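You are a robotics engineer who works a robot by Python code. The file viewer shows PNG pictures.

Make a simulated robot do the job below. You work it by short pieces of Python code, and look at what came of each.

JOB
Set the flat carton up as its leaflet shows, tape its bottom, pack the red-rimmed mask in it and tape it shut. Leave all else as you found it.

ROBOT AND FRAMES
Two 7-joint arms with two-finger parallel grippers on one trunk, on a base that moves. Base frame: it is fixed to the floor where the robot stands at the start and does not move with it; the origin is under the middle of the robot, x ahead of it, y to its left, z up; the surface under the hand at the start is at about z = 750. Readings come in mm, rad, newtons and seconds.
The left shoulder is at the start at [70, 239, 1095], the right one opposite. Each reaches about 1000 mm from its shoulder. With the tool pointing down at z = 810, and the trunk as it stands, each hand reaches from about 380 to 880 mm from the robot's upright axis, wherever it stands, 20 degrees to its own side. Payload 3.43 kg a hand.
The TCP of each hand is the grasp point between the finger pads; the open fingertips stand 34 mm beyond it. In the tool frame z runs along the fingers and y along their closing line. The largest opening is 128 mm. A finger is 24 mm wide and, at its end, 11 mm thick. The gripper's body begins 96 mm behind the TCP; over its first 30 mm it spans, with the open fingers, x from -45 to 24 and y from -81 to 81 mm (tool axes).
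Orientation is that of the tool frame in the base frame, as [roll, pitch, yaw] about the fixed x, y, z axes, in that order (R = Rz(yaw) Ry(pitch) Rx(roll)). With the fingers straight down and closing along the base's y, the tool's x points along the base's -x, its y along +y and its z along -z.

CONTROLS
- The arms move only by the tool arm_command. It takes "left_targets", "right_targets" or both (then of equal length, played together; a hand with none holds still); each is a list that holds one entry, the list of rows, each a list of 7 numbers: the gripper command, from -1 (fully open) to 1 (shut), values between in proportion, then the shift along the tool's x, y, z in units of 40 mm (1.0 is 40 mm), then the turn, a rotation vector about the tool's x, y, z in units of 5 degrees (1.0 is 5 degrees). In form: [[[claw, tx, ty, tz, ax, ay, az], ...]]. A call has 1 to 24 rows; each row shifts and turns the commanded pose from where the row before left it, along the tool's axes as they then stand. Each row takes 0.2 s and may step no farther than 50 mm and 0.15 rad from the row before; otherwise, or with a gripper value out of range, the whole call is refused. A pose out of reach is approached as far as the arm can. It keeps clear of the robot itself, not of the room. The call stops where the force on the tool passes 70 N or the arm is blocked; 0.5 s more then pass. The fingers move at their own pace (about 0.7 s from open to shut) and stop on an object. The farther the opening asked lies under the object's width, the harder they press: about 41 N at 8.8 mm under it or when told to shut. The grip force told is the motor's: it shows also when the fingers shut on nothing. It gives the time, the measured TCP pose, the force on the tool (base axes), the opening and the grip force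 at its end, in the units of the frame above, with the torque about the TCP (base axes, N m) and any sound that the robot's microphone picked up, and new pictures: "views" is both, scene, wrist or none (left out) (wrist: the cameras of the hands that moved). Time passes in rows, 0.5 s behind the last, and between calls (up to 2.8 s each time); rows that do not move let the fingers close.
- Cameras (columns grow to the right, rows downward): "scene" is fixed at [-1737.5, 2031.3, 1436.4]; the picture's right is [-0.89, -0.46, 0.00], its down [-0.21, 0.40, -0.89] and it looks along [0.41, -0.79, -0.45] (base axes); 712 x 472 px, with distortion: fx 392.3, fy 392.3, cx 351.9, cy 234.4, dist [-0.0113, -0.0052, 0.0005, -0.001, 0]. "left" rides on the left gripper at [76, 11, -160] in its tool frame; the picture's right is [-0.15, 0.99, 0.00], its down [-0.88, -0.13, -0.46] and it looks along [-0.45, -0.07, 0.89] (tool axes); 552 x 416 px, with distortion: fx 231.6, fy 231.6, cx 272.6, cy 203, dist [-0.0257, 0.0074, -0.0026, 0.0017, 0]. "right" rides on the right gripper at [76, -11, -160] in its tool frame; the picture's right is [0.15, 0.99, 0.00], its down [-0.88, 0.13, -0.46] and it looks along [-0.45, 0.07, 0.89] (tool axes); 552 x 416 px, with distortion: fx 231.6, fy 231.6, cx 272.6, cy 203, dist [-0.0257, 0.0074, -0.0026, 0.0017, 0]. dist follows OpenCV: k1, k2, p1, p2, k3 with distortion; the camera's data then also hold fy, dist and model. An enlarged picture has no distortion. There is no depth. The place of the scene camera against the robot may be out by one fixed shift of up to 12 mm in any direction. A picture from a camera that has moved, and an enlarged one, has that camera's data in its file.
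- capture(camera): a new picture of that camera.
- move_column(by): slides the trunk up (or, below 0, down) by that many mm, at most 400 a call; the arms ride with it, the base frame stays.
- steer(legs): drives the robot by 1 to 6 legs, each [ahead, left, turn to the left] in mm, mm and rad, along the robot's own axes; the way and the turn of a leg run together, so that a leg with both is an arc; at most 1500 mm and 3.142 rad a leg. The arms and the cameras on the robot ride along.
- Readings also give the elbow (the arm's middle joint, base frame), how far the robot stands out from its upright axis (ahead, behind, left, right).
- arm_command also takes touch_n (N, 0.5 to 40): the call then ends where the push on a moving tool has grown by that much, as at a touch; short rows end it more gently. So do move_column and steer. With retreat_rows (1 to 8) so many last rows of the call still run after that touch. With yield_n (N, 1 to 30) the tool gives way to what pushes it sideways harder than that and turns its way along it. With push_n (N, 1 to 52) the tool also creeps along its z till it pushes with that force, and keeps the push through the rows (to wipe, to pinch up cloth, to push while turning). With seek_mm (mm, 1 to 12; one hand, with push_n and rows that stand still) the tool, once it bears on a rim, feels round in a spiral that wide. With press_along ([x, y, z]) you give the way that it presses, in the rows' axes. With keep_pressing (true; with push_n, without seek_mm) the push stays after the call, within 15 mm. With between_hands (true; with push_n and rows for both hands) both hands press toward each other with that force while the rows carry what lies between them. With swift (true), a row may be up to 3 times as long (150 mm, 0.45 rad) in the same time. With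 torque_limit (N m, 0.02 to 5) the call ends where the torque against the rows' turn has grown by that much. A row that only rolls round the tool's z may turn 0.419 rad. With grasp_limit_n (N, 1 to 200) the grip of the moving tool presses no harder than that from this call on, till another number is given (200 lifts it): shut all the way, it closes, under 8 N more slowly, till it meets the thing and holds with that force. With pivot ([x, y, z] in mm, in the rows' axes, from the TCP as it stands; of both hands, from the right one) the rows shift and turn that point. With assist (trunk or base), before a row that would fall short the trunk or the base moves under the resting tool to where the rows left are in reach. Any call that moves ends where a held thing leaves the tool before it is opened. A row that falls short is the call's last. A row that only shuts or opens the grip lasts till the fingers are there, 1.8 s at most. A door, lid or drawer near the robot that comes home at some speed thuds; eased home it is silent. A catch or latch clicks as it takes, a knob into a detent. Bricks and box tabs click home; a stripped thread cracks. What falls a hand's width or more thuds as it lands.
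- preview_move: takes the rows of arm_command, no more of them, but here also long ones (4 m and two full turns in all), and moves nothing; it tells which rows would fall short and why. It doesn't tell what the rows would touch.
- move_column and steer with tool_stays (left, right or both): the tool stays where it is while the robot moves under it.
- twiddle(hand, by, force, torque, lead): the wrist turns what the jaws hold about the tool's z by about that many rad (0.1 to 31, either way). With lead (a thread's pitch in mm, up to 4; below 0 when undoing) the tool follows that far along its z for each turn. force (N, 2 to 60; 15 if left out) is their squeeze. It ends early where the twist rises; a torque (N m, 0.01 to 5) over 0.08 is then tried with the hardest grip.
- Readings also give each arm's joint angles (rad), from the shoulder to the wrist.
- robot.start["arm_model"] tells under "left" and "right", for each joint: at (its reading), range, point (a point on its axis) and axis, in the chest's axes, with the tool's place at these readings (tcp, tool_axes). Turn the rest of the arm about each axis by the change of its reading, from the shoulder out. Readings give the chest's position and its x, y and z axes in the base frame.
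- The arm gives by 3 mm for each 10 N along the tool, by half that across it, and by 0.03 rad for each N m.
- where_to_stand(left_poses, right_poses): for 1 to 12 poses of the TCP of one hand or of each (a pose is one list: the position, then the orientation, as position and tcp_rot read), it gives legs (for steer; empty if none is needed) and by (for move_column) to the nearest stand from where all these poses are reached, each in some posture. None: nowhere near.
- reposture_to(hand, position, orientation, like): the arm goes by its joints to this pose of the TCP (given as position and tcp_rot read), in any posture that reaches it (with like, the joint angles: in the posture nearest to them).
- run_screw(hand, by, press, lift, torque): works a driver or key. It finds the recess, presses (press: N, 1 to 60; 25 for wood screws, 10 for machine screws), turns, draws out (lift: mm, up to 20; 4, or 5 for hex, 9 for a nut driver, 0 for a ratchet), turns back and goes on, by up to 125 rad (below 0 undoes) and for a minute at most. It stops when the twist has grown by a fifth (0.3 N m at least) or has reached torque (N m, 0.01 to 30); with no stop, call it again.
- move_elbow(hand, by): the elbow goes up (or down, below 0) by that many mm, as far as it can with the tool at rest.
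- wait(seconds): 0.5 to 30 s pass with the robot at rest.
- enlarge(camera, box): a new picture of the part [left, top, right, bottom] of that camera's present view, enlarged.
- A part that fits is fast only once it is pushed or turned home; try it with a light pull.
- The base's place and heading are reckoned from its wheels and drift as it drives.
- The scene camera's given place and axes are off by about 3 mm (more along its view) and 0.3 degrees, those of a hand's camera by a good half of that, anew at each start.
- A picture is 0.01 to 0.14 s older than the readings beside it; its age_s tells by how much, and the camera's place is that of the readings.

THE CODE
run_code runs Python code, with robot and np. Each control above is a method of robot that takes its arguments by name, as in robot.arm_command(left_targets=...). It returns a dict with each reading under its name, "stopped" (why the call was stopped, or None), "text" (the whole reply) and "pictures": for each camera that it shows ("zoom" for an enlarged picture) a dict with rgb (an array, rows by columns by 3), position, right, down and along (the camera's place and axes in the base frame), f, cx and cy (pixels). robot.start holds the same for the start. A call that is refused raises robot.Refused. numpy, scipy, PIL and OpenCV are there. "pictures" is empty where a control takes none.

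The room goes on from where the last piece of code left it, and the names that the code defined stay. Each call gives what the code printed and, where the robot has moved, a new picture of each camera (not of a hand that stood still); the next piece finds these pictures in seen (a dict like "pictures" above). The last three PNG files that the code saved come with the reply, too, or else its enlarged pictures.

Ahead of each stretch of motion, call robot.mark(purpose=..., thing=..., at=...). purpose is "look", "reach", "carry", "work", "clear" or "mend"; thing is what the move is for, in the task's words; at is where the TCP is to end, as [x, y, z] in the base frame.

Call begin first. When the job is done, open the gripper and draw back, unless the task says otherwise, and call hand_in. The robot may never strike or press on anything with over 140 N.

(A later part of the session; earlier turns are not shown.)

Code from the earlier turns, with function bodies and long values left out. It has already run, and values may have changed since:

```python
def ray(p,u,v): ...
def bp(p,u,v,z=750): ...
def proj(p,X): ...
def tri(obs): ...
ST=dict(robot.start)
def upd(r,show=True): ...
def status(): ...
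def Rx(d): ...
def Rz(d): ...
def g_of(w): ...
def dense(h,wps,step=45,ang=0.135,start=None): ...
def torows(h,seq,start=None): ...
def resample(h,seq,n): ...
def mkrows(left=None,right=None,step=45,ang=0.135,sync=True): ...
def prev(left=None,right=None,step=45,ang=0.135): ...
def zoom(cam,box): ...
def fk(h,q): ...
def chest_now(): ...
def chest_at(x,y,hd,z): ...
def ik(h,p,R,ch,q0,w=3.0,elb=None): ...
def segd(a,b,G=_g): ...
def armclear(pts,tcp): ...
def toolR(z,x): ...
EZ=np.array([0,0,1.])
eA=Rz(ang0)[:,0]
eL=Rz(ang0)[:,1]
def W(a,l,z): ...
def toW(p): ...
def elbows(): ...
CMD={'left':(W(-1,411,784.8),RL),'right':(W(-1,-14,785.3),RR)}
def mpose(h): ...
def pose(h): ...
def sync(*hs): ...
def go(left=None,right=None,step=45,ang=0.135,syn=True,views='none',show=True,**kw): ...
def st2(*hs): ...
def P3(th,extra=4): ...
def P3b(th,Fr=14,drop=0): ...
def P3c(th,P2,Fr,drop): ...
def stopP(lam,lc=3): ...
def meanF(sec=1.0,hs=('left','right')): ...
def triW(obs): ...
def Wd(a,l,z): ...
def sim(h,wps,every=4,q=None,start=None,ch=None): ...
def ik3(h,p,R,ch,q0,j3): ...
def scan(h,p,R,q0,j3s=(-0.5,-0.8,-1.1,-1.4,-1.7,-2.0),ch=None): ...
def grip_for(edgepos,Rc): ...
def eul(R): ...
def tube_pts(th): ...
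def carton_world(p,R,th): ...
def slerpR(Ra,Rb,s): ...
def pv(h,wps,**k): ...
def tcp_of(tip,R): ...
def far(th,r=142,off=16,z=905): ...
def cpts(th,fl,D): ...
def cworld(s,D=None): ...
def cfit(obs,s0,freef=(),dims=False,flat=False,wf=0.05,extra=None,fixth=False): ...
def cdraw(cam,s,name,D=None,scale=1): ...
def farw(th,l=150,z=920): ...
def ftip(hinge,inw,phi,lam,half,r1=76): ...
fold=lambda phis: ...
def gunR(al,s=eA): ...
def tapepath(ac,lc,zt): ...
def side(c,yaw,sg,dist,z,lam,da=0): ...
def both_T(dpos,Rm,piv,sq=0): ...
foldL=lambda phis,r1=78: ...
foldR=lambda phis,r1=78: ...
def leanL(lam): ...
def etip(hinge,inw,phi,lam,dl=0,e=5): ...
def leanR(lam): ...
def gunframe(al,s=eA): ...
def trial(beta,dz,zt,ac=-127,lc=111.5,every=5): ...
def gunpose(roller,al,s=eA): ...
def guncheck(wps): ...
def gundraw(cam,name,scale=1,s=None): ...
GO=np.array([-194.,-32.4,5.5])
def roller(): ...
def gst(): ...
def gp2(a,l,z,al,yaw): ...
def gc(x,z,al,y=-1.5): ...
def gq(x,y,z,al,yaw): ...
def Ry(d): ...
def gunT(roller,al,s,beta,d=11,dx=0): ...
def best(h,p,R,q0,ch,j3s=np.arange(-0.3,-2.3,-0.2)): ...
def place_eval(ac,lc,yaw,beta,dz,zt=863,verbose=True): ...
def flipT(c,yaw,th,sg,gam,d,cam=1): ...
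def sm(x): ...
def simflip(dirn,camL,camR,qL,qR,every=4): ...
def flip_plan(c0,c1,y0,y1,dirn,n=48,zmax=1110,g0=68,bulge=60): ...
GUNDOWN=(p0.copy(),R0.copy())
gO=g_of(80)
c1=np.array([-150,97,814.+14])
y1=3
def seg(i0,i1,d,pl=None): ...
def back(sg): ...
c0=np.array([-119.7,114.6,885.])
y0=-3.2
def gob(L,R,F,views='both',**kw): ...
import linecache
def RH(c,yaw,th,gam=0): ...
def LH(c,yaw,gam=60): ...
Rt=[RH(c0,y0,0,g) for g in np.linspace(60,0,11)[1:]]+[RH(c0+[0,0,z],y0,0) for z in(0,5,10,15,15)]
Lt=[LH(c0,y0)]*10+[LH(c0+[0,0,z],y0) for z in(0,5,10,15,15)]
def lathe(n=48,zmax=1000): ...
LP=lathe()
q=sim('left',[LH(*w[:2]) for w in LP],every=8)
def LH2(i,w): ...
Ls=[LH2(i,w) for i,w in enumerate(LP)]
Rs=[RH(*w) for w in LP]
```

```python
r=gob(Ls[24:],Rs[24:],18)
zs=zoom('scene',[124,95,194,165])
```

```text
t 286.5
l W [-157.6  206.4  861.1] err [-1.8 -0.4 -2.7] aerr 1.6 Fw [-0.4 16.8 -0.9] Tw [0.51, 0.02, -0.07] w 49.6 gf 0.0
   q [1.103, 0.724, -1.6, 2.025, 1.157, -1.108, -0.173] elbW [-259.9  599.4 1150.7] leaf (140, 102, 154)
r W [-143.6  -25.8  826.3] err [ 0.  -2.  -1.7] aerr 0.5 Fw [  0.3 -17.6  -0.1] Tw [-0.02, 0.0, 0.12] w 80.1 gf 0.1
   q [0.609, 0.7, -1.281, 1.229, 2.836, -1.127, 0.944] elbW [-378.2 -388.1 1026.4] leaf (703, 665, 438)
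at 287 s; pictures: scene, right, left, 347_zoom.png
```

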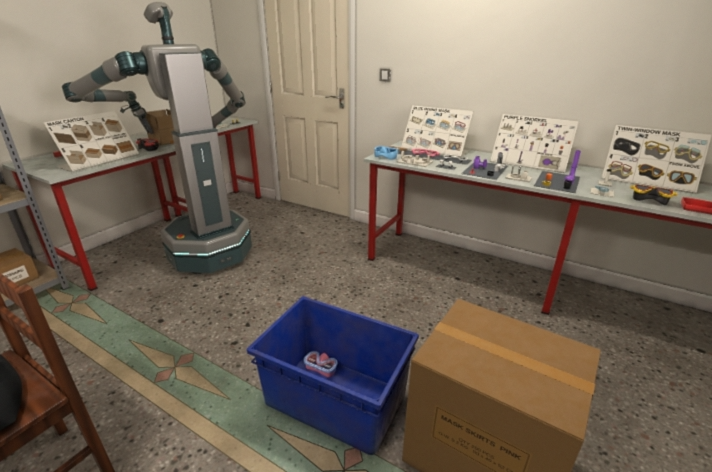

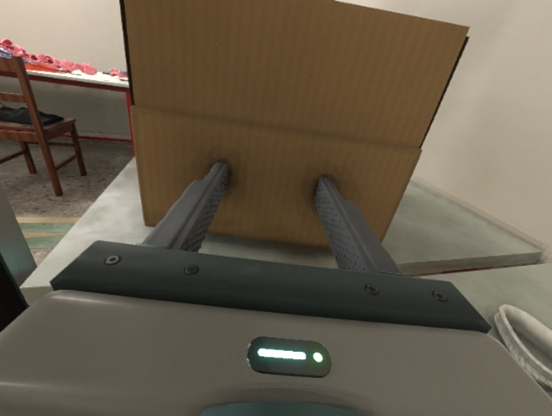

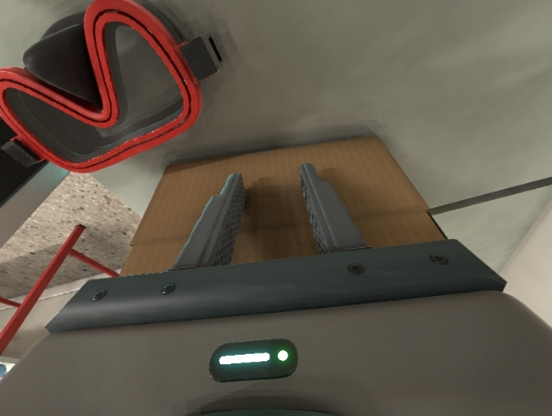

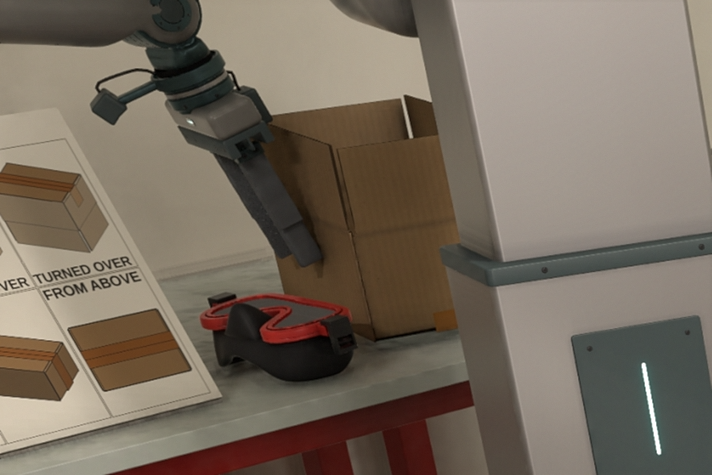

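```python
za=zoom('scene',[152,128,176,150]); zb=zoom('scene',[88,114,136,146]); zc=zoom('scene',[56,130,140,172])
```

```text
at 287 s; pictures: 349_zoom.png, 350_zoom.png, 351_zoom.png
```

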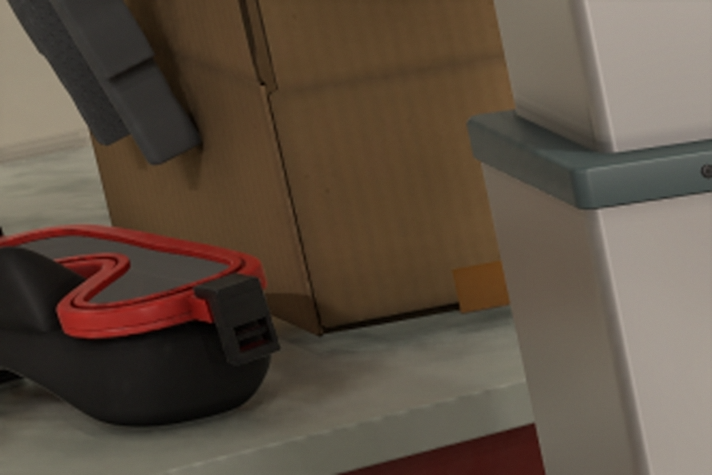

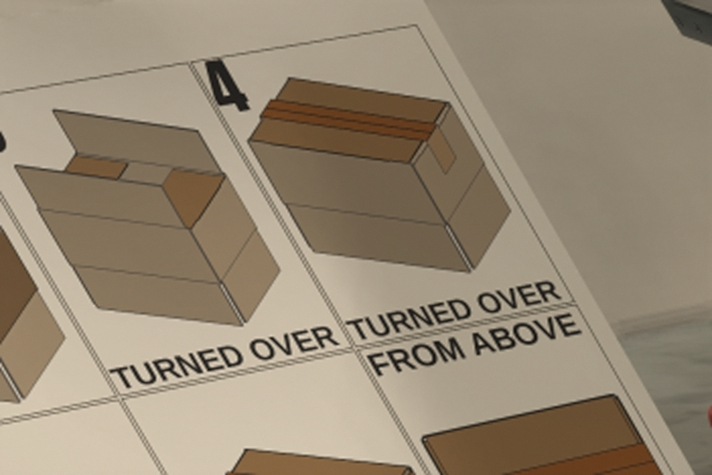

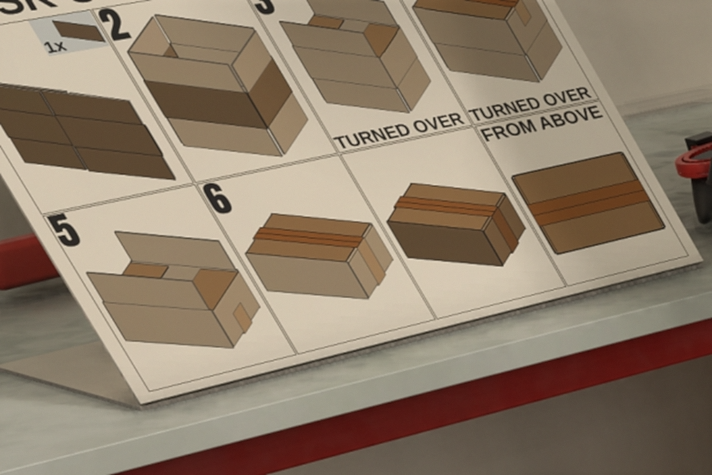

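```python
def lathe2(cs,ce,ys,ye,th0,th1,g0,g1,n=42,zmax=1000,u0=0.18,u1=0.86):
    Ls=[];Rs=[]
    for u in np.linspace(0,1,n+1)[1:]:
        s=sm((u-0.1)/0.8);ua=0.33 if cs[2]<850 else 0.24;ub=0.33 if ce[2]<850 else 0.24
        z=cs[2]+(zmax-cs[2])*sm(u/ua) if u<0.5 else ce[2]+(zmax-ce[2])*sm((1-u)/ub)
        v=(u-u0)/(u1-u0);th=th0+(th1-th0)*(0.4*sm(v)+0.6*np.clip(v,0,1))
        c=np.array([cs[0]+(ce[0]-cs[0])*s,cs[1]+(ce[1]-cs[1])*s,z]);y=ys+(ye-ys)*s
        gam=g0+(62-g0)*sm(u/0.25) if u<0.5 else g1+(62-g1)*sm((1-u)/0.25)
        Ls.append(flipT(c-[0,0,4],y,0,1,gam,0)+(g_of(50),));Rs.append(RH(c,y,th))
    return Ls,Rs
c2=np.array([-150,97,885+12.])
Ls,Rs=lathe2(c1,c2,3,3,180,0,70,62)
q=sim('right',Rs,every=7)
print(len(dense('right',Rs)),len(dense('left',Ls)))
robot.mark(purpose="mend",thing="carton (turn it bottom up again: one tape end is too short)",at=[float(x) for x in Rs[-1][0]-[0,0,12]])
r=gob(Ls[:21],Rs[:21],18,views='none')
if not r['stopped'] and abs(np.array(ST['right_contact_force'])@eL)>12: r=gob(Ls[21:],Rs[21:],18)
zs=zoom('scene',[124,95,194,165])
```

```text
0 [-143.7  -23.8  830.6] [0.61, 0.69, -1.28, 1.22, 2.84, -1.13, 0.94] 0.0 0.0 elbW [-377.1 -387.  1025. ] wr [-131.5 -259.5  830.6] (702, 661, 436)
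7 [-143.7  -23.8  933.8] [0.69, 0.84, -1.27, 1.54, 2.84, -0.97, 1.08] 0.0 0.0 elbW [-382.5 -437.1 1074.6] wr [-131.5 -259.5  933.8] (703, 663, 432)
14 [-143.7  -23.8 1000. ] [0.65, 0.89, -1.09, 1.7, 2.71, -0.93, 0.62] 0.0 0.0 elbW [-397.1 -451.8 1082.4] wr [-131.5 -259.5 1000. ] (703, 665, 433)
21 [-143.7  -23.8 1000. ] [0.52, 0.82, -0.86, 1.7, 2.54, -0.99, -0.12] 0.0 0.0 elbW [-415.9 -435.8 1048.5] wr [-131.4 -259.5  999.9] (703, 665, 433)
28 [-143.7  -23.8 1000. ] [0.41, 0.74, -0.66, 1.7, 2.38, -1.08, -0.88] 0.0 0.0 elbW [-432.6 -412.4 1014.4] wr [-131.3 -259.5  999.9] (703, 665, 433)
35 [-143.7  -23.8  963. ] [0.32, 0.64, -0.53, 1.62, 2.26, -1.2, -1.54] 0.0 0.0 elbW [-447.2 -379.1  979.8] wr [-131.3 -259.5  963. ] (703, 664, 432)
41 [-143.7  -23.8  897. ] [0.3, 0.57, -0.55, 1.44, 2.25, -1.27, -1.69] 0.0 0.0 elbW [-449.  -355.1  962.5] wr [-131.3 -259.5  897. ] (700, 662, 433)
42 42
t 291.4
l W [-156.3  210.6 1030.9] err [-0.3  0.2 -1.5] aerr 1.6 Fw [-0.7 17.6  0.2] Tw [0.46, -0.01, -0.06] w 49.6 gf 0.1
   q [1.293, 0.841, -1.41, 2.206, 1.468, -1.183, -0.164] elbW [-267.5  637.2 1224.4] leaf (214, 214, 192)
r W [-143.1  -25.4  999.5] err [ 0.6 -1.6 -0.5] aerr 0.5 Fw [  1.2 -18.6  -1.2] Tw [-0.03, -0.0, 0.1] w 80.1 gf 0.1
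   q [0.476, 0.815, -0.794, 1.71, 2.496, -1.012, 0.049] elbW [-423.1 -431.4 1039.9] leaf (703, 670, 434)

t 296.1
l W [-156.3  210.3  928.3] err [-0.4 -0.1 -1.1] aerr 1.6 Fw [-1.5 17.4 -0.8] Tw [0.47, 0.05, -0.11] w 49.6 gf 0.1
   q [1.117, 0.822, -1.482, 2.115, 1.288, -1.07, -0.237] elbW [-276.9  629.6 1171.5] leaf (156, 137, 150)
r W [-143.3  -26.   896.8] err [ 0.4 -2.2 -0.2] aerr 0.5 Fw [  1.4 -17.1  -0.9] Tw [-0.02, -0.02, 0.13] w 80.1 gf 0.0
   q [0.255, 0.513, -0.408, 1.456, 2.145, -1.351, -1.623] elbW [-463.3 -333.   950.8] leaf (694, 665, 435)
at 296 s; pictures: scene, right, left, 354_zoom.png
```

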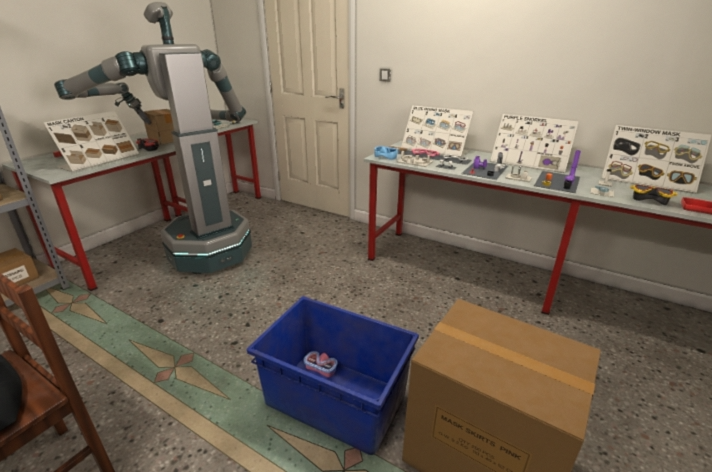

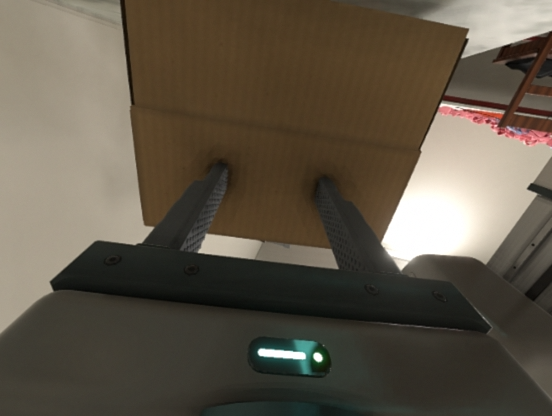

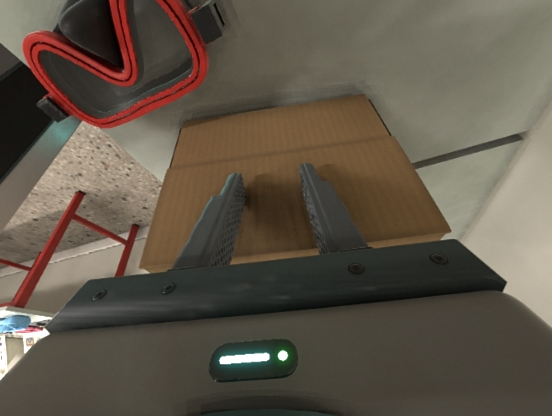

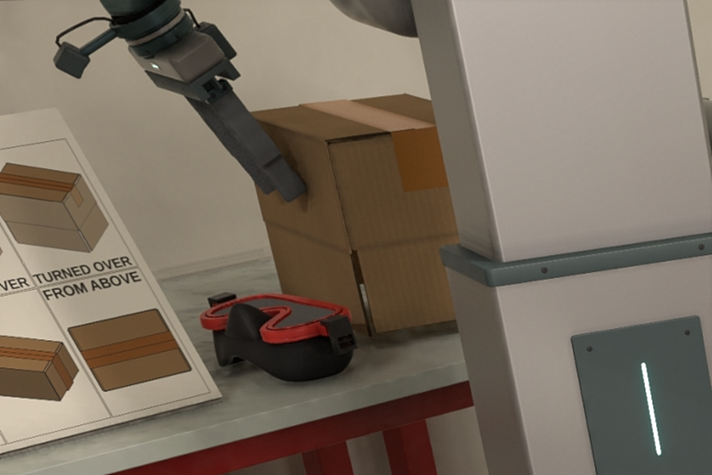

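```python
def place_eval2(ac,lc,yaw,beta,dz,zt,which=range(7)):
    s=Rz(yaw)@eA;c=W(ac,lc,0);ch=(chest_now()[0]+[0,0,dz],chest_now()[1]);res=[]
    qn=[0.3,0.8,-0.8,2.1,2.3,-0.7,1.5];qf=[1.0,0.3,-0.8,0.8,2.4,-1.3,2.2]
    T=[(-133,zt-57,88,qn),(-133,zt+8,85,qn),(0,zt+8,78,[0.8,0.7,-0.9,1.6,2.3,-1.0,1.8]),(120,zt+8,45,qf),(131,zt-30,43,qf),(131,zt-90,44,qf),(133,zt-90,55,qf)]
    for i in which:
        x,z,al,q0=T[i];p,R=gunT(c+s*x+EZ*z,al,s,beta)
        o=best('left',p,R,q0,ch,np.arange(-0.3,-2.3,-0.3))
        if not o: res.append('none');continue
        b=max(o,key=lambda t:t[0])
        res.append('%d(j3 %.1f j4 %.2f)'%(b[0],b[1][2],b[1][3]))
    print(ac,lc,yaw,beta,dz,zt,' '.join(res))
for a in [(-150,97,3,0,0,949),(-150,97,3,10,0,949),(-150,97,3,15,0,949),(-150,97,3,15,60,949)]: place_eval2(*a)
for a in [(-150,97,3,15,-60,865),(-150,97,3,20,-80,865),(-175,92,3,15,-30,865),(-175,92,3,20,-40,865)]: place_eval2(*a,which=(3,4,5,6))
```

```text
-150 97 3 0 0 949 134(j3 -0.3 j4 2.45) none 120(j3 -1.2 j4 2.10) 135(j3 -1.2 j4 1.21) 120(j3 -1.2 j4 1.04) 92(j3 -1.2 j4 0.91) 90(j3 -1.2 j4 1.14)
-150 97 3 10 0 949 none none 192(j3 -1.5 j4 2.12) 159(j3 -1.2 j4 1.08) 145(j3 -1.2 j4 0.90) 118(j3 -1.2 j4 0.78) 115(j3 -1.2 j4 1.08)
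-150 97 3 15 0 949 none none 223(j3 -1.8 j4 2.12) 210(j3 -1.5 j4 1.01) 190(j3 -1.5 j4 0.81) 159(j3 -1.5 j4 0.69) 169(j3 -1.5 j4 1.05)
-150 97 3 15 60 949 174(j3 -2.1 j4 2.45) none 225(j3 -1.8 j4 2.06) 237(j3 -1.5 j4 0.91) 214(j3 -1.5 j4 0.64) 185(j3 -1.5 j4 0.35) 190(j3 -1.5 j4 0.90)
-150 97 3 15 -60 865 140(j3 -1.5 j4 0.98) 120(j3 -1.5 j4 0.75) 90(j3 -1.5 j4 0.59) 100(j3 -1.5 j4 1.00)
-150 97 3 20 -80 865 138(j3 -1.5 j4 0.93) 119(j3 -1.5 j4 0.70) 90(j3 -1.5 j4 0.55) 100(j3 -1.5 j4 1.00)
-175 92 3 15 -30 865 151(j3 -1.5 j4 1.08) 130(j3 -1.5 j4 0.87) 99(j3 -1.5 j4 0.72) 108(j3 -1.5 j4 1.07)
-175 92 3 20 -40 865 155(j3 -1.5 j4 1.03) 134(j3 -1.5 j4 0.82) 104(j3 -1.5 j4 0.67) 114(j3 -1.5 j4 1.07)
at 296 s; pictures: none, as the robot has not moved
```

```python
print(ST['chest position'],ST['chest axes'])
cp,cR=chest_now();a_,b_,pts=fk('left',ST['left_joint angles']);pts=pts@cR.T+cp;SH=pts[1];print(toW(SH))
for j4 in(0.2,0.4,0.6,1.0,2.2,2.3,2.4,2.5):
    q=np.array(ST['left_joint angles']);q[3]=j4;_,_,p_=fk('left',q);print(j4,np.linalg.norm(p_[5]-p_[1]).round())
def dists(ac,lc,yaw,beta,dz,zt,an=88):
    s=Rz(yaw)@eA;c=W(ac,lc,0);o=[]
    for x,z,al in [(-133,zt-57,an),(-133,zt+8,an-3),(0,zt+8,78),(120,zt+8,45),(131,zt-90,44)]:
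        p,R=gunT(c+s*x+EZ*z,al,s,beta);w=p-236*R[:,2];o.append('%d %s'%(np.linalg.norm(w-SH-[0,0,dz]),toW(w).round()))
    print(ac,lc,yaw,beta,dz,zt,o)
for a in [(-121,114,-4,0,0,949),(-150,97,3,0,0,949),(-150,97,3,15,0,949),(-125,105,0,0,0,949),(-125,105,0,10,40,949),(-150,97,3,15,0,865),(-150,97,3,20,0,865)]: dists(*a)
```

```text
[317.3, 287.7, 1305.7] [[0.9288, -0.3705, -0.0034], [0.3705, 0.9288, 0.0], [0.0032, -0.0013, 1.0]]
[-570.4  344.  1306.6]
0.2 768.0
0.4 763.0
0.6 751.0
1.0 704.0
2.2 413.0
2.3 381.0
2.4 349.0
2.5 315.0
-121 114 -4 0 0 949 ['379 [-262.  369. 1087.]', '354 [-252.  369. 1153.]', '499 [ -95.  358. 1153.]', '725 [ 130.  342. 1117.]', '770 [ 144.  341. 1017.]']
-150 97 3 0 0 949 ['332 [-321.  333. 1087.]', '301 [-311.  334. 1153.]', '443 [-154.  342. 1153.]', '668 [  71.  354. 1117.]', '716 [  85.  355. 1017.]']
-150 97 3 15 0 949 ['296 [-319.  325. 1151.]', '280 [-305.  326. 1217.]', '439 [-140.  334. 1216.]', '702 [ 117.  348. 1162.]', '743 [ 131.  349. 1061.]']
-125 105 0 0 0 949 ['361 [-284.  350. 1087.]', '334 [-273.  350. 1153.]', '479 [-116.  350. 1153.]', '705 [ 109.  350. 1117.]', '751 [ 123.  350. 1017.]']
-125 105 0 10 40 949 ['360 [-282.  346. 1130.]', '336 [-270.  346. 1196.]', '486 [-107.  346. 1195.]', '737 [ 140.  346. 1147.]', '783 [ 154.  346. 1047.]']
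-150 97 3 15 0 865 ['348 [-319.  325. 1067.]', '317 [-305.  326. 1133.]', '464 [-140.  334. 1132.]', '724 [ 117.  348. 1078.]', '774 [131. 349. 977.]']
-150 97 3 20 0 865 ['335 [-317.  319. 1087.]', '309 [-303.  319. 1153.]', '461 [-136.  328. 1152.]', '733 [ 132.  342. 1093.]', '782 [146. 343. 992.]']
at 296 s; pictures: none, as the robot has not moved
```

```python
dists(-131,106,-1,12,0,949,84)
c3=np.array([-131,106,885.]);y3=-1
path=[(c2+(np.array([*c3[:2],c2[2]])-c2)*sm(s)-[0,0,dz],3+(y3-3)*sm(s)) for s,dz in[(0.25,1),(0.5,2),(0.75,4),(1,7),(1,10),(1,12.5),(1,13)]]
Ls=[flipT(c-[0,0,4],y,0,1,62,0)+(g_of(50),) for c,y in path];Rs=[RH(c,y,0) for c,y in path]
robot.mark(purpose="mend",thing="carton (set it down bottom up)",at=[float(x) for x in Rs[-1][0]])
r=gob(Ls,Rs,14)
```

```text
-131 106 -1 12 0 949 ['346 [-266.  348. 1139.]', '333 [-253.  348. 1204.]', '474 [-108.  345. 1204.]', '730 [ 144.  341. 1153.]', '771 [ 158.  341. 1053.]']
t 297.8
l W [-128.8  220.7  914.4] err [ 0.2  1.1 -2. ] aerr 1.4 Fw [-0.6 14.3  0.4] Tw [0.36, -0.02, 0.01] w 49.6 gf 0.2
   q [1.121, 0.81, -1.48, 1.997, 1.382, -1.052, -0.438] elbW [-277.7  626.4 1168.6] leaf (156, 138, 155)
r W [-132.2  -16.1  884.4] err [ 0.9 -1.1  0.4] aerr 0.4 Fw [ -0.7 -14.4  -0.5] Tw [-0.02, -0.02, -0.03] w 80.1 gf 0.1
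   q [0.232, 0.483, -0.394, 1.443, 2.121, -1.29, -1.644] elbW [-466.6 -321.1  939. ] leaf (690, 654, 430)
at 298 s; pictures: scene, right, left
```

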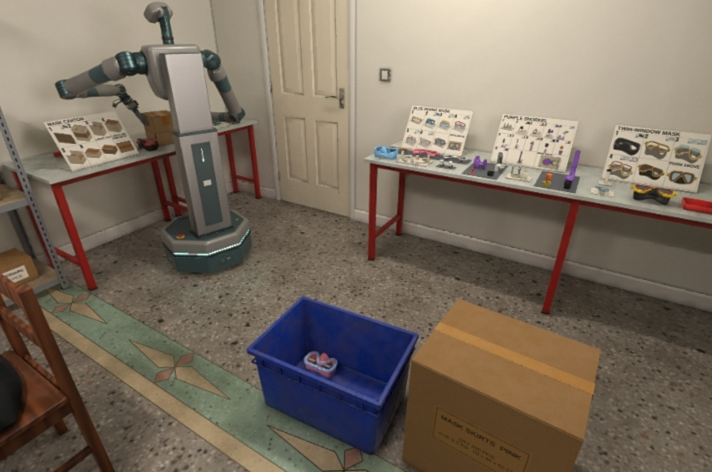

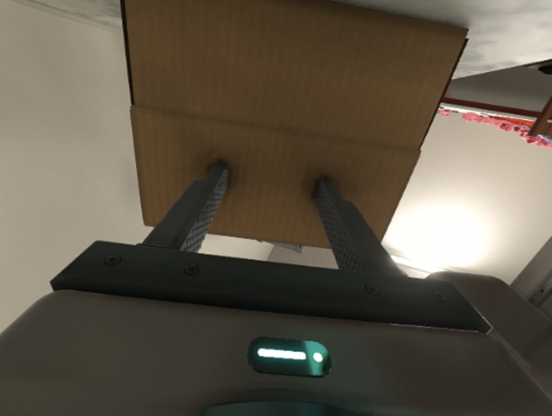

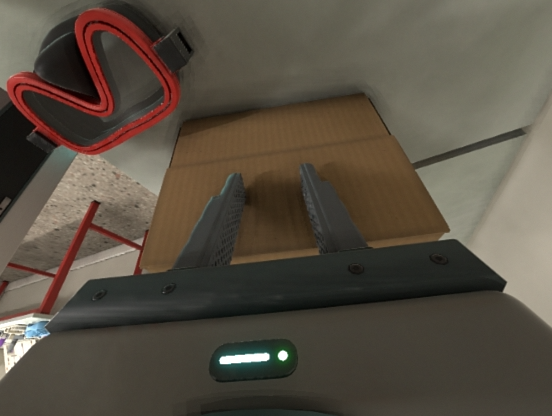

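```python
CC=np.array([-130.5,105.0,947.5]);yw2=-1.0
sx=np.array([np.cos(np.radians(yw2)),np.sin(np.radians(yw2)),0]);sy=np.array([-sx[1],sx[0],0])
robot.mark(purpose="clear",thing="carton",at=[float(x) for x in flipT(c3,y3,0,1,62,-22)[0]])
r=go(left=[flipT(c3-[0,0,4],y3,0,1,62,-18)+(g_of(50),2)],right=[flipT(c3,y3,0,-1,0,-18)+(gO,2)],show=False)
sync('left','right')
BETA=10
pd,Rd_=GUNDOWN; Rlev=toolR(-EZ,Rd_[:,0]); print('gun yaw',np.degrees(np.arctan2(Rlev[1,0],Rlev[0,0]))-90)
def gunpick(beta,d=11):
    R=Rlev@Ry(-beta);H=np.array([pd[0],pd[1],786.1-7.5]);return H-R[:,2]*d,R
pg,Rg=gunpick(BETA)
pl,Rl=CMD['left']
wl=[(pl+Wd(0,45,75),Rl,g_of(50)),(W(-100,480,1020),slerpR(Rl,Rg,0.55)),(pg-Rg[:,2]*115,Rg),(pg-Rg[:,2]*55,Rg,None,2)]
q=sim('left',wl,every=3)
def presspose(dz=0,x=63,y=-56,zt=949,lam=35):
    R=Rz(yw2)@leanR(lam);q=CC+sx*x+sy*y;return tcp_of(W(q[0],q[1],zt+12*np.sin(np.radians(lam))+dz),R),R
pp,Rp=presspose(10)
pr,Rr=CMD['right']
wr=[(pr+Wd(20,-5,70),slerpR(Rr,Rp,0.55),0.3),(pp+Wd(-10,-25,10),Rp,1.0),(pp,Rp,1.0,2)]
q=sim('right',wr,every=3)
```

```text
gun yaw 2.1889092365494633
0 [-130.   254.8  955.4] [1.16, 0.91, -1.44, 2.03, 1.5, -1.08, -0.52] 0.0 0.0 elbW [-296.2  655.9 1195.8] wr [-127.3  364.6 1164.3] (179, 169, 143)
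3 [-118.   358.4 1003.7] [1.24, 1.09, -1.39, 2.02, 1.63, -1.19, -0.62] 0.0 0.0 elbW [-347.3  705.2 1239.6] wr [-122.   453.8 1219.6] (224, 217, 116)
6 [-100.  480. 1020.] [1.28, 1.23, -1.38, 1.89, 1.68, -1.29, -0.73] 0.0 0.0 elbW [-395.5  734.3 1264.4] wr [-111.4  552.  1244.5] (255, 241, 147)
9 [-102.5  595.8  961.3] [1.19, 1.32, -1.42, 1.69, 1.66, -1.22, -0.92] 0.0 0.0 elbW [-432.7  748.7 1261.9] wr [-116.9  651.  1190.4] (262, 213, 179)
12 [-105.   711.7  902.7] [1.11, 1.33, -1.46, 1.4, 1.69, -1.15, -1.14] 0.0 0.0 elbW [-438.6  749.3 1250.9] wr [-120.8  749.5 1135.1] (254, 184, 208)
14 [-101.   702.   843.6] [1.03, 1.26, -1.49, 1.33, 1.69, -1.04, -1.16] 0.0 0.0 elbW [-420.   738.4 1225.9] wr [-116.8  739.9 1076. ] (225, 147, 208)
0 [-128.9  -29.8  902.7] [0.26, 0.56, -0.42, 1.55, 2.03, -1.24, -1.5] 0.0 0.0 elbW [-459.3 -351.5  955.2] wr [-133.3 -263.7  934.1] (699, 666, 443)
3 [-113.9  -33.6  955.2] [0.46, 0.69, -0.55, 1.81, 1.7, -1.22, -1.03] 0.0 0.0 elbW [-409.  -397.3 1012.2] wr [-117.5 -237.4 1074.2] (703, 651, 450)
6 [-87.6  -5.8 991.6] [0.73, 0.62, -0.71, 1.88, 1.45, -1.42, -0.68] 0.0 0.0 elbW [-327.3 -372.9 1053.5] wr [ -90.2 -161.2 1169.2] (698, 599, 432)
9 [-68.8  28.4 993.7] [0.83, 0.53, -0.8, 1.83, 1.35, -1.49, -0.59] 0.0 0.0 elbW [-287.7 -335.8 1064.3] wr [ -71.1 -107.  1187. ] (686, 559, 407)
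at 299 s; pictures: scene, right, left
```

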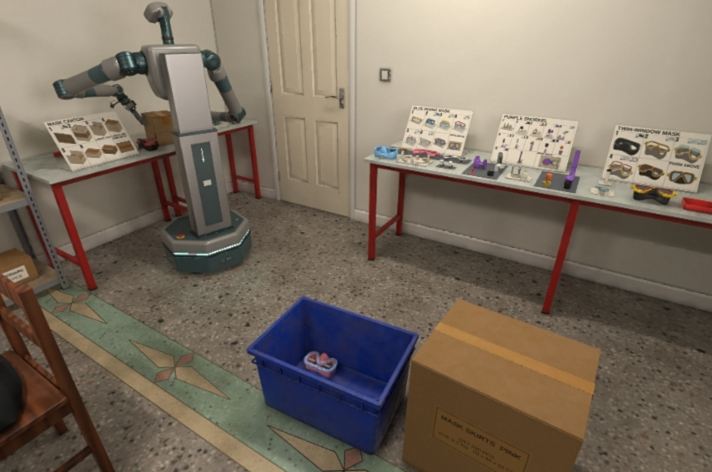

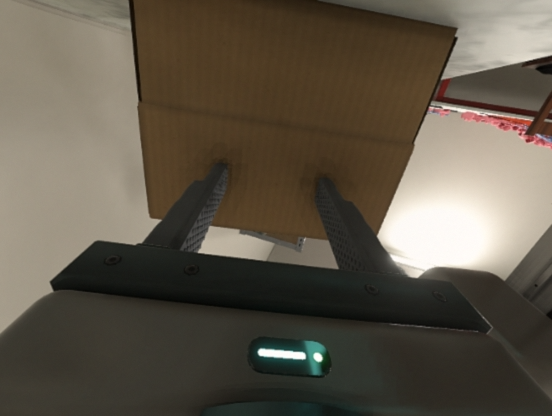

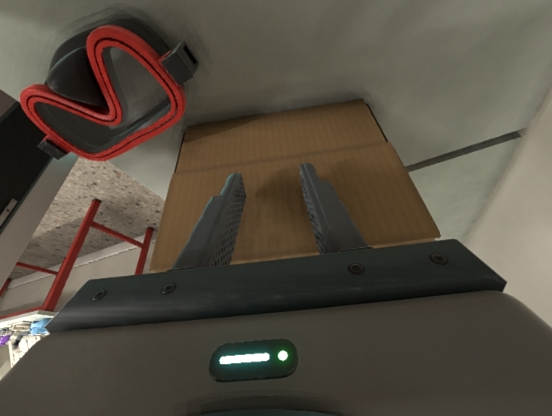

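```python
wr=[(pr+Wd(20,-5,92),slerpR(Rr,Rp,0.55),0.3),(pp+Wd(-10,-25,18),Rp,1.0),(pp,Rp,1.0,2)]
robot.mark(purpose="reach",thing="tape gun",at=[float(x) for x in pg])
r=go(left=wl,right=wr,views='both')
zg=zoom('left',[150,10,420,260])
```

```text
t 303.2
l W [-101.5  704.   839.7] err [-0.5  2.  -3.9] aerr 0.5 Fw [ 0.1  0.8 -0.5] Tw [0.01, 0.0, 0.03] w 49.6 gf 0.1
   q [1.009, 1.271, -1.454, 1.354, 1.677, -1.042, -1.141] elbW [-421.8  744.4 1223.1] leaf (224, 145, 205)
r W [-69.4  27.1 992.4] err [-0.6 -1.3 -1.3] aerr 0.2 Fw [ 0.7 -0.2  0.9] Tw [-0.0, 0.01, -0.03] w 0.1 gf 32.0
   q [0.855, 0.56, -0.838, 1.845, 1.381, -1.457, -0.579] elbW [-286.4 -346.3 1075.6] leaf (688, 560, 408)
at 303 s; pictures: scene, right, left, 361_zoom.png
```

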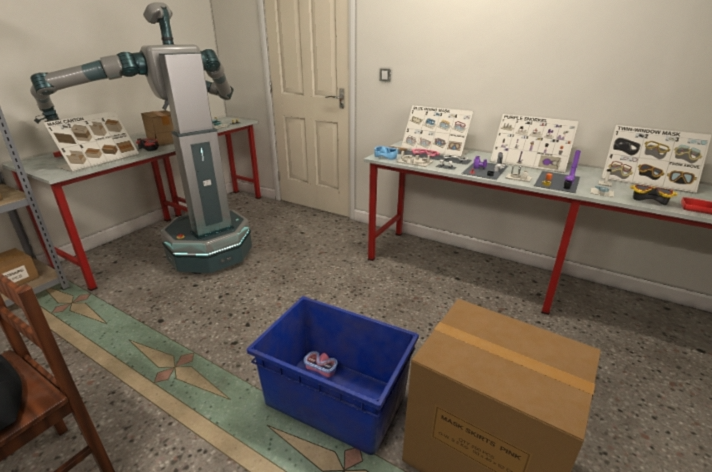

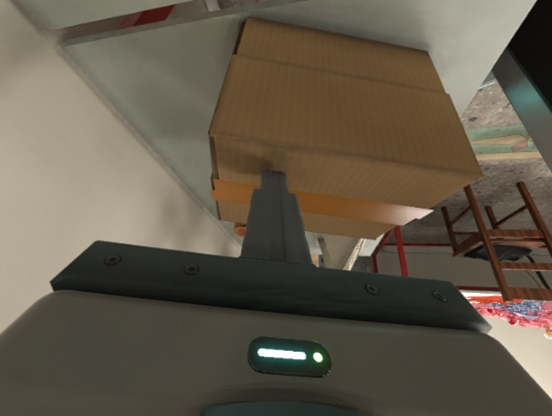

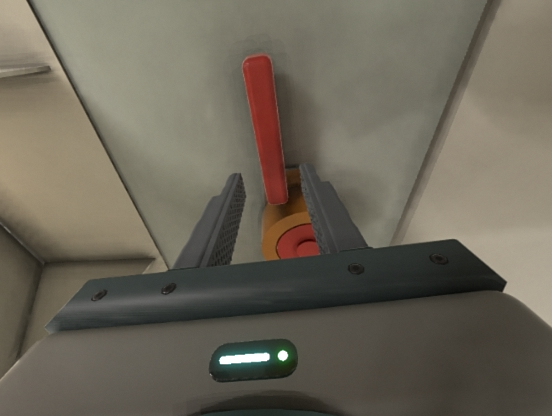

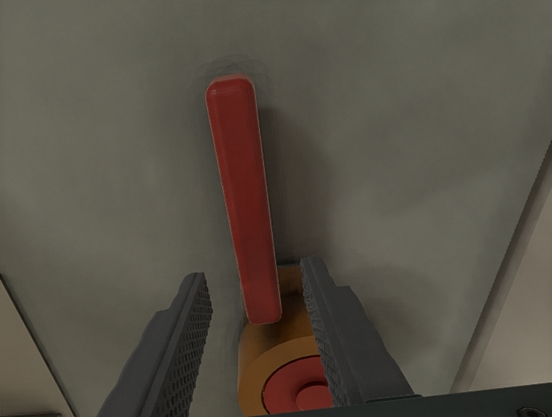

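```python
cam0=dict(seen['left']);p0,R0=GUNDOWN
pl,Rl=mpose('left');Tm=R0@Rl.T
cam0.update(position=p0+Tm@(np.array(cam0['position'])-pl),right=Tm@np.array(cam0['right']),down=Tm@np.array(cam0['down']),along=Tm@np.array(cam0['along']))
for zt in(790,795,800):
    print(zt,'held',bp(cam0,247,41,zt),bp(cam0,276,234,zt),'now',bp(seen['left'],257,57,zt),bp(seen['left'],277,205,zt))
print(pg)
```

```text
790 held [1027.2  745.6  790. ] [1029.9  612.5  790. ] now [1029.4  746.9  790. ] [1031.5  611.6  790. ]
795 held [1027.6  744.9  795. ] [1030.2  616.   795. ] now [1029.6  747.3  795. ] [1031.7  615.5  795. ]
800 held [1028.   744.2  800. ] [1030.5  619.5  800. ] now [1029.8  747.7  800. ] [1031.9  619.4  800. ]
[1031.3  645.2  789.4]
at 303 s; pictures: none, as the robot has not moved
```

```python
pg=pg+[1.7,0.5,0]
def gqT(x,y,z,al): q=CC+sx*x+sy*y; return gunT(W(q[0],q[1],z),al,Rz(yw2)@eA,BETA)
def rollerT():
    p,R=mpose('left');R0=R@Ry(BETA);H=p+R[:,2]*11;X=toW(H-R0@np.array([0,0,7.5])+R0@GO);d=X-CC;u=R0[:,0]
    return np.array([d@sx,d@sy,X[2]]).round(1),round(float(np.degrees(np.arctan2(u[2],u@(Rz(yw2)@eA)))),1)
Ru=gqT(0,0,1000,80)[1]
carry=[(pg+[0,0,130],Rg),(W(-105,570,1100),slerpR(Rg,Ru,0.22)),(W(-165,395,1240),slerpR(Rg,Ru,0.60)),gqT(-128,70,1020,72),gqT(-150,10,950,74),gqT(-146,-2,892,83)]
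run=[gqT(-127,-2,892,86),gqT(-127,-2,945,83),gqT(-120,-2,956,81),gqT(0,-2,954,74),gqT(80,-2,954,66),gqT(120,-2,954,46),gqT(131,-2,940,44),gqT(131,-2,858,45),gqT(133,-2,858,55)]
q0=ik('left',pg,Rg,chest_now(),ST['left_joint angles'],w=1)[0]
q=sim('left',carry+run,every=2,q=q0,start=(pg,Rg))
```

```text
0 [-95.9 694.3 832.8] [1.0, 1.24, -1.46, 1.33, 1.66, -1.04, -1.13] 0.0 0.0 elbW [-414.7  737.3 1215.3] wr [-111.7  732.1 1065.2] (213, 140, 210)
2 [-95.9 694.3 919.4] [1.12, 1.32, -1.41, 1.46, 1.65, -1.2, -1.07] 0.0 0.0 elbW [-435.   750.8 1249.4] wr [-111.7  732.1 1151.9] (251, 192, 212)
4 [-99.5 644.6 991.7] [1.26, 1.28, -1.38, 1.52, 1.69, -1.5, -0.73] 0.0 0.0 elbW [-410.8  743.6 1263.1] wr [ -79.7  687.2 1223. ] (257, 234, 197)
6 [-103.2  594.9 1063.9] [1.39, 1.2, -1.36, 1.53, 1.8, -1.74, -0.4] 0.0 0.0 elbW [-378.1  730.2 1277.6] wr [ -50.   648.6 1287.5] (265, 262, 184)
8 [-111.7  550.6 1115.6] [1.47, 1.14, -1.36, 1.51, 1.96, -1.88, -0.09] 0.0 0.0 elbW [-352.4  716.9 1289.3] wr [ -30.3  620.5 1325.8] (273, 273, 185)
10 [-125.   511.7 1146.7] [1.5, 1.1, -1.37, 1.51, 2.13, -1.93, 0.21] 0.0 0.0 elbW [-339.6  709.2 1294.9] wr [ -21.9  601.7 1339. ] (278, 278, 185)
12 [-138.3  472.8 1177.8] [1.53, 1.09, -1.38, 1.53, 2.31, -1.91, 0.51] 0.0 0.0 elbW [-333.5  705.5 1300.3] wr [ -21.   585.7 1348.6] (283, 283, 194)
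14 [-151.7  433.9 1208.9] [1.55, 1.09, -1.4, 1.58, 2.48, -1.84, 0.79] 0.0 0.0 elbW [-334.2  705.9 1305.2] wr [ -28.2  571.1 1356. ] (288, 288, 210)
16 [-165.  395. 1240.] [1.57, 1.11, -1.42, 1.66, 2.62, -1.71, 1.06] 0.0 0.0 elbW [-340.7  710.  1309.7] wr [ -44.1  556.4 1362.6] (293, 293, 232)
18 [-177.5  353.1 1235.3] [1.54, 1.13, -1.45, 1.77, 2.71, -1.52, 1.27] 0.0 0.0 elbW [-348.9  715.1 1302.4] wr [ -64.4  535.1 1334.2] (286, 286, 230)
20 [-190.   311.2 1230.5] [1.52, 1.15, -1.49, 1.9, 2.77, -1.29, 1.46] 0.0 0.0 elbW [-358.3  720.5 1296.1] wr [ -92.4  511.7 1307.9] (281, 280, 235)
22 [-202.4  269.3 1225.8] [1.5, 1.17, -1.53, 2.04, 2.82, -1.04, 1.64] 0.0 0.0 elbW [-365.9  724.5 1291.3] wr [-127.2  485.  1285.3] (277, 273, 241)
24 [-214.9  227.4 1221.1] [1.49, 1.18, -1.59, 2.19, 2.84, -0.75, 1.83] 0.0 0.0 elbW [-367.7  725.4 1288.6] wr [-167.3  453.9 1267.4] (274, 260, 238)
26 [-227.4  185.5 1216.3] [1.52, 1.15, -1.68, 2.34, 2.83, -0.43, 2.02] 0.0 0.0 elbW [-357.8  720.1 1291.4] wr [-210.7  417.7 1255.3] (276, 239, 233)
28 [-247.3  145.9 1170.3] [1.43, 1.06, -1.73, 2.39, 2.76, -0.26, 1.95] 0.0 0.0 elbW [-325.8  698.1 1264.8] wr [-231.6  378.1 1209.5] (248, 194, 194)
30 [-271.   120.3 1118.8] [1.3, 0.98, -1.77, 2.42, 2.64, -0.12, 1.83] 0.0 0.0 elbW [-309.6  679.9 1227.2] wr [-258.8  352.5 1158.9] (210, 152, 153)
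32 [-276.   114.4 1089.7] [1.21, 0.96, -1.77, 2.41, 2.54, -0.07, 1.72] 0.0 0.0 elbW [-311.1  674.4 1202.8] wr [-269.2  346.7 1130.5] (186, 130, 132)
34 [-265.6  114.2 1143.4] [1.39, 0.97, -1.8, 2.44, 2.63, -0.07, 1.84] 0.0 0.0 elbW [-298.7  675.6 1249.8] wr [-256.6  346.5 1184. ] (233, 177, 178)
36 [-215.7  113.3 1153.7] [1.39, 0.94, -1.71, 2.3, 2.72, -0.21, 1.88] 0.0 0.0 elbW [-289.5  667.9 1250.6] wr [-204.   345.6 1193.9] (235, 185, 187)
38 [-143.6  112.1 1152.1] [1.37, 0.87, -1.64, 2.07, 2.8, -0.39, 1.89] 0.0 0.0 elbW [-269.4  647.9 1243.1] wr [-129.5  344.3 1191.8] (229, 199, 209)
40 [ -71.8  110.8 1149.6] [1.37, 0.78, -1.6, 1.81, 2.86, -0.57, 1.91] 0.0 0.0 elbW [-243.7  618.9 1238.6] wr [ -54.7  343.  1188.3] (227, 221, 252)
42 [  -0.3  109.6 1146.2] [1.35, 0.67, -1.54, 1.52, 2.86, -0.77, 2.0] 0.0 0.0 elbW [-216.5  579.1 1227.3] wr [  20.3  341.7 1183.6] (219, 220, 306)
44 [  68.1  108.4 1127. ] [1.31, 0.51, -1.48, 1.14, 2.86, -1.03, 2.17] 0.0 0.0 elbW [-187.3  517.3 1207.3] wr [  97.   340.3 1159.6] (202, 204, 362)
46 [ 119.   107.5 1099.4] [1.29, 0.31, -1.44, 0.69, 2.86, -1.3, 2.23] 0.0 0.0 elbW [-164.4  437.8 1193.5] wr [ 152.5  339.4 1127.9] (189, 191, 403)
48 [ 116.2  107.5 1019.4] [1.21, 0.19, -1.44, 0.41, 2.85, -1.43, 2.07] 0.0 0.0 elbW [-168.2  386.3 1155.6] wr [ 149.1  339.4 1048.4] (152, 152, 385)
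50 [  88.4  108.  1037.1] [1.19, 0.38, -1.42, 0.86, 2.81, -1.17, 2.0] 0.0 0.0 elbW [-185.2  468.5 1155.5] wr [ 115.9  340.  1070.6] (152, 152, 355)
at 303 s; pictures: none, as the robot has not moved
```

```python
sync('left')
robot.mark(purpose="reach",thing="tape gun (handle)",at=[float(x) for x in pg])
r=go(left=[(pg-Rg[:,2]*12,Rg,g_of(50),2),(pg,Rg,g_of(50),2),(pg,Rg,g_of(50),1),(pg,Rg,1.0,3)],views='wrist')
GUNPICK2=mpose('left')
```

```text
t 306.3
l W [-96.3 692.2 790.9] err [-0.4 -2.1  1.5] aerr 0.4 Fw [ 0.3  1.2 -0.5] Tw [0.14, 0.06, 0.05] w 22.0 gf 40.7
   q [0.939, 1.183, -1.466, 1.262, 1.663, -0.963, -1.162] elbW [-406.9  728.8 1199.8] leaf (198, 118, 205)
at 306 s; pictures: scene, left
```

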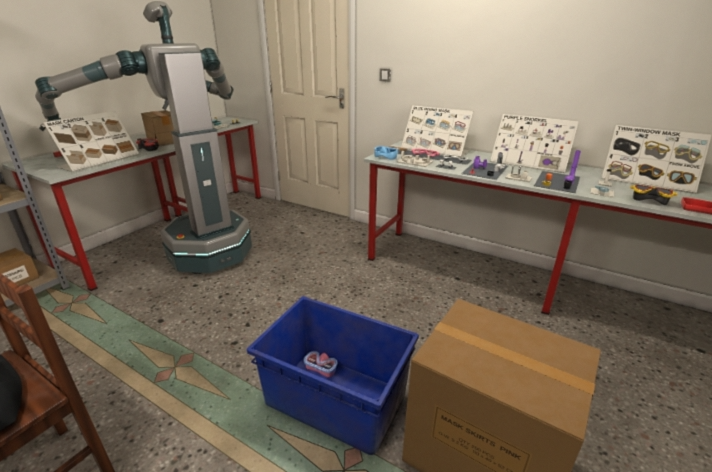

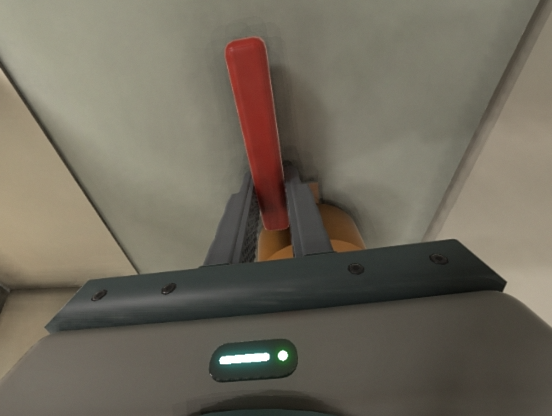

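```python
GDX,GD=-2.0,12.5
def gqT(x,y,z,al): q=CC+sx*x+sy*y; return gunT(W(q[0],q[1],z),al,Rz(yw2)@eA,BETA,GD,GDX)
def rollerT():
    p,R=mpose('left');R0=R@Ry(BETA);H=p+R[:,2]*GD;X=toW(H-R0@np.array([GDX,0,7.5])+R0@GO);d=X-CC;u=R0[:,0]
    return np.array([d@sx,d@sy,X[2]]).round(1),round(float(np.degrees(np.arctan2(u[2],u@(Rz(yw2)@eA)))),1)
CMD['left']=(mpose('left')[0],CMD['left'][1])
carry=[(pg+[0,0,130],Rg),(W(-105,570,1100),slerpR(Rg,Ru,0.22)),(W(-165,395,1240),slerpR(Rg,Ru,0.60)),gqT(-128,70,1020,72),gqT(-152,10,950,74),gqT(-150,-2,892,82)+(None,3)]
robot.mark(purpose="carry",thing="tape gun (to the carton's near wall)",at=[float(x) for x in carry[-1][0]])
r=go(left=carry); print(rollerT())
zs=zoom('scene',[124,80,204,160])
```

```text
t 315.2
l W [-288.7  115.1 1088.7] err [-3.3 -0.9 -0.1] aerr 0.5 Fw [-0.7  0.1 -4.4] Tw [0.02, -0.07, 0.02] w 22.0 gf 41.0
   q [1.126, 0.976, -1.703, 2.424, 2.122, -0.106, 2.166] elbW [-323.1  678.8 1191.3] leaf (176, 134, 137)
(array([-152.8,   -2.7,  891.9]), 82.2)
at 315 s; pictures: scene, left, 367_zoom.png
```

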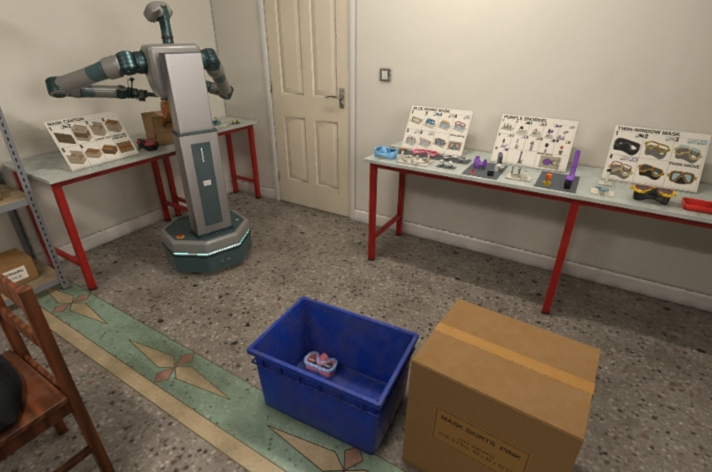

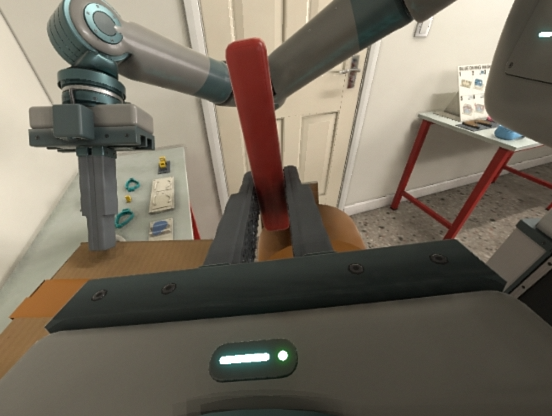

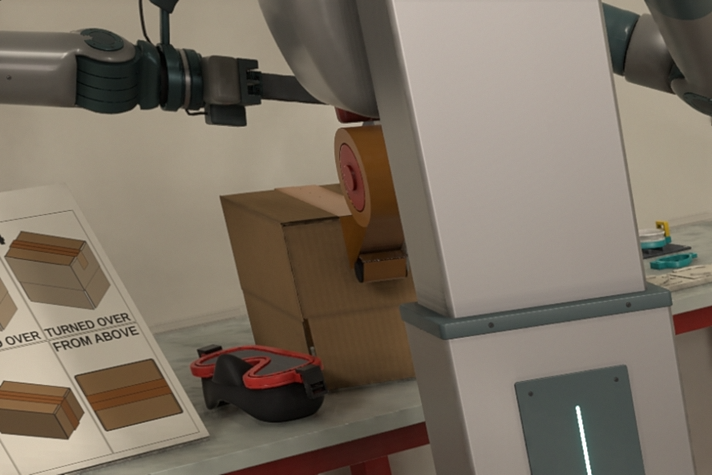

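```python
ks=sorted([int(k[4:]) for k in linecache.cache if k.startswith('code') and k[4:].isdigit()])
n=0
for k in ks:
    s=''.join(linecache.getlines('code%d'%k))
    if ('gq(' in s or 'keep_pressing' in s) and 'gqT' not in s and 'inspect' not in s: last=k;n+=1;globals().setdefault('_l',[]).append((k,s))
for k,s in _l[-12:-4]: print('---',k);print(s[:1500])
```

```text
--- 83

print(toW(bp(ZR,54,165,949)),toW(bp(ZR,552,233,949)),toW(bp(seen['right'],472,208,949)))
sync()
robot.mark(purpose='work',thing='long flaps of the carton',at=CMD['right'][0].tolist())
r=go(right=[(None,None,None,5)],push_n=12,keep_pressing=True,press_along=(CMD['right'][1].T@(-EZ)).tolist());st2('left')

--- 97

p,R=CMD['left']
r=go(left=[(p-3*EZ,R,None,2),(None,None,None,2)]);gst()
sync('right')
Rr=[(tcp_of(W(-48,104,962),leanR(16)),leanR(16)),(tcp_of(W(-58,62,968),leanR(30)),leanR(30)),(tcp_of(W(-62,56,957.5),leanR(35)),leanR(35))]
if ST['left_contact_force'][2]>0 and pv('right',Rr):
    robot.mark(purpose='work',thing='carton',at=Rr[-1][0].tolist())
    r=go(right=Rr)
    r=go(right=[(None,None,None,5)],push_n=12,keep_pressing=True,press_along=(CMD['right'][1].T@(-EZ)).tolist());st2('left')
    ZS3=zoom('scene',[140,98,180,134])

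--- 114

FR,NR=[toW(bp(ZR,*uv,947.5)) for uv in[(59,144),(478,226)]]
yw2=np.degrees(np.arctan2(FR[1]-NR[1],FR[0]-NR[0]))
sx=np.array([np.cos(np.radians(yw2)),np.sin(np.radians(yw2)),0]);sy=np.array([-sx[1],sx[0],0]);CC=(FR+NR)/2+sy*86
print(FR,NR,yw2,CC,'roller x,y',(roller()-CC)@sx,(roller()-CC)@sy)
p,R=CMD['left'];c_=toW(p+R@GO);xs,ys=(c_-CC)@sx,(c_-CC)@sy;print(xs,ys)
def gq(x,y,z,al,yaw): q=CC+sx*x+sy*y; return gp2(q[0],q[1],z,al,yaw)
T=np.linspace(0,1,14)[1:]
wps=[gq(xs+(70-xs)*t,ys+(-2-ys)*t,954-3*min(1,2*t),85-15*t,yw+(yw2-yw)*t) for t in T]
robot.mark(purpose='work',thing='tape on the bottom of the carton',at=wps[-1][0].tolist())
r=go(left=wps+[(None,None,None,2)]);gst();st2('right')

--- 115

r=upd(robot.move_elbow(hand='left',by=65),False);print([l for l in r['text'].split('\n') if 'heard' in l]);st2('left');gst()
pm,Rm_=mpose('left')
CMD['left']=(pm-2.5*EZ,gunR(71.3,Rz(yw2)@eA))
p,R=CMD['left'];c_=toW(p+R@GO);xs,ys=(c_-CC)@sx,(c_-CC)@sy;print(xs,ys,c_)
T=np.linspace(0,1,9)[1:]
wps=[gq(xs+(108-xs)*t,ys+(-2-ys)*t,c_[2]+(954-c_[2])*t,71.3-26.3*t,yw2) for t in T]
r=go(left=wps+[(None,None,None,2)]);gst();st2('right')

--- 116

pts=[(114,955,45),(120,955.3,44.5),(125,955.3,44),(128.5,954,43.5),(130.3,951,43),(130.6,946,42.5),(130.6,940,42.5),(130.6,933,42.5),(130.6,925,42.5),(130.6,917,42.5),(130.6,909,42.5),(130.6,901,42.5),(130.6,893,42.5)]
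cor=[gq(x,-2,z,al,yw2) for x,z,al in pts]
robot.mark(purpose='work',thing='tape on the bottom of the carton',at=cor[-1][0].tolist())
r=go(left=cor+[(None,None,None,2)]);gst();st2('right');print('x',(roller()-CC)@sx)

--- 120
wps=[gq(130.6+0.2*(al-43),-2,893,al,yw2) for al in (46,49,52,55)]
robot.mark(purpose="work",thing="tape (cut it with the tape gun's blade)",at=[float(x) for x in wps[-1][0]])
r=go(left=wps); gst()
at 315 s; pictures: none, as the robot has not moved
```

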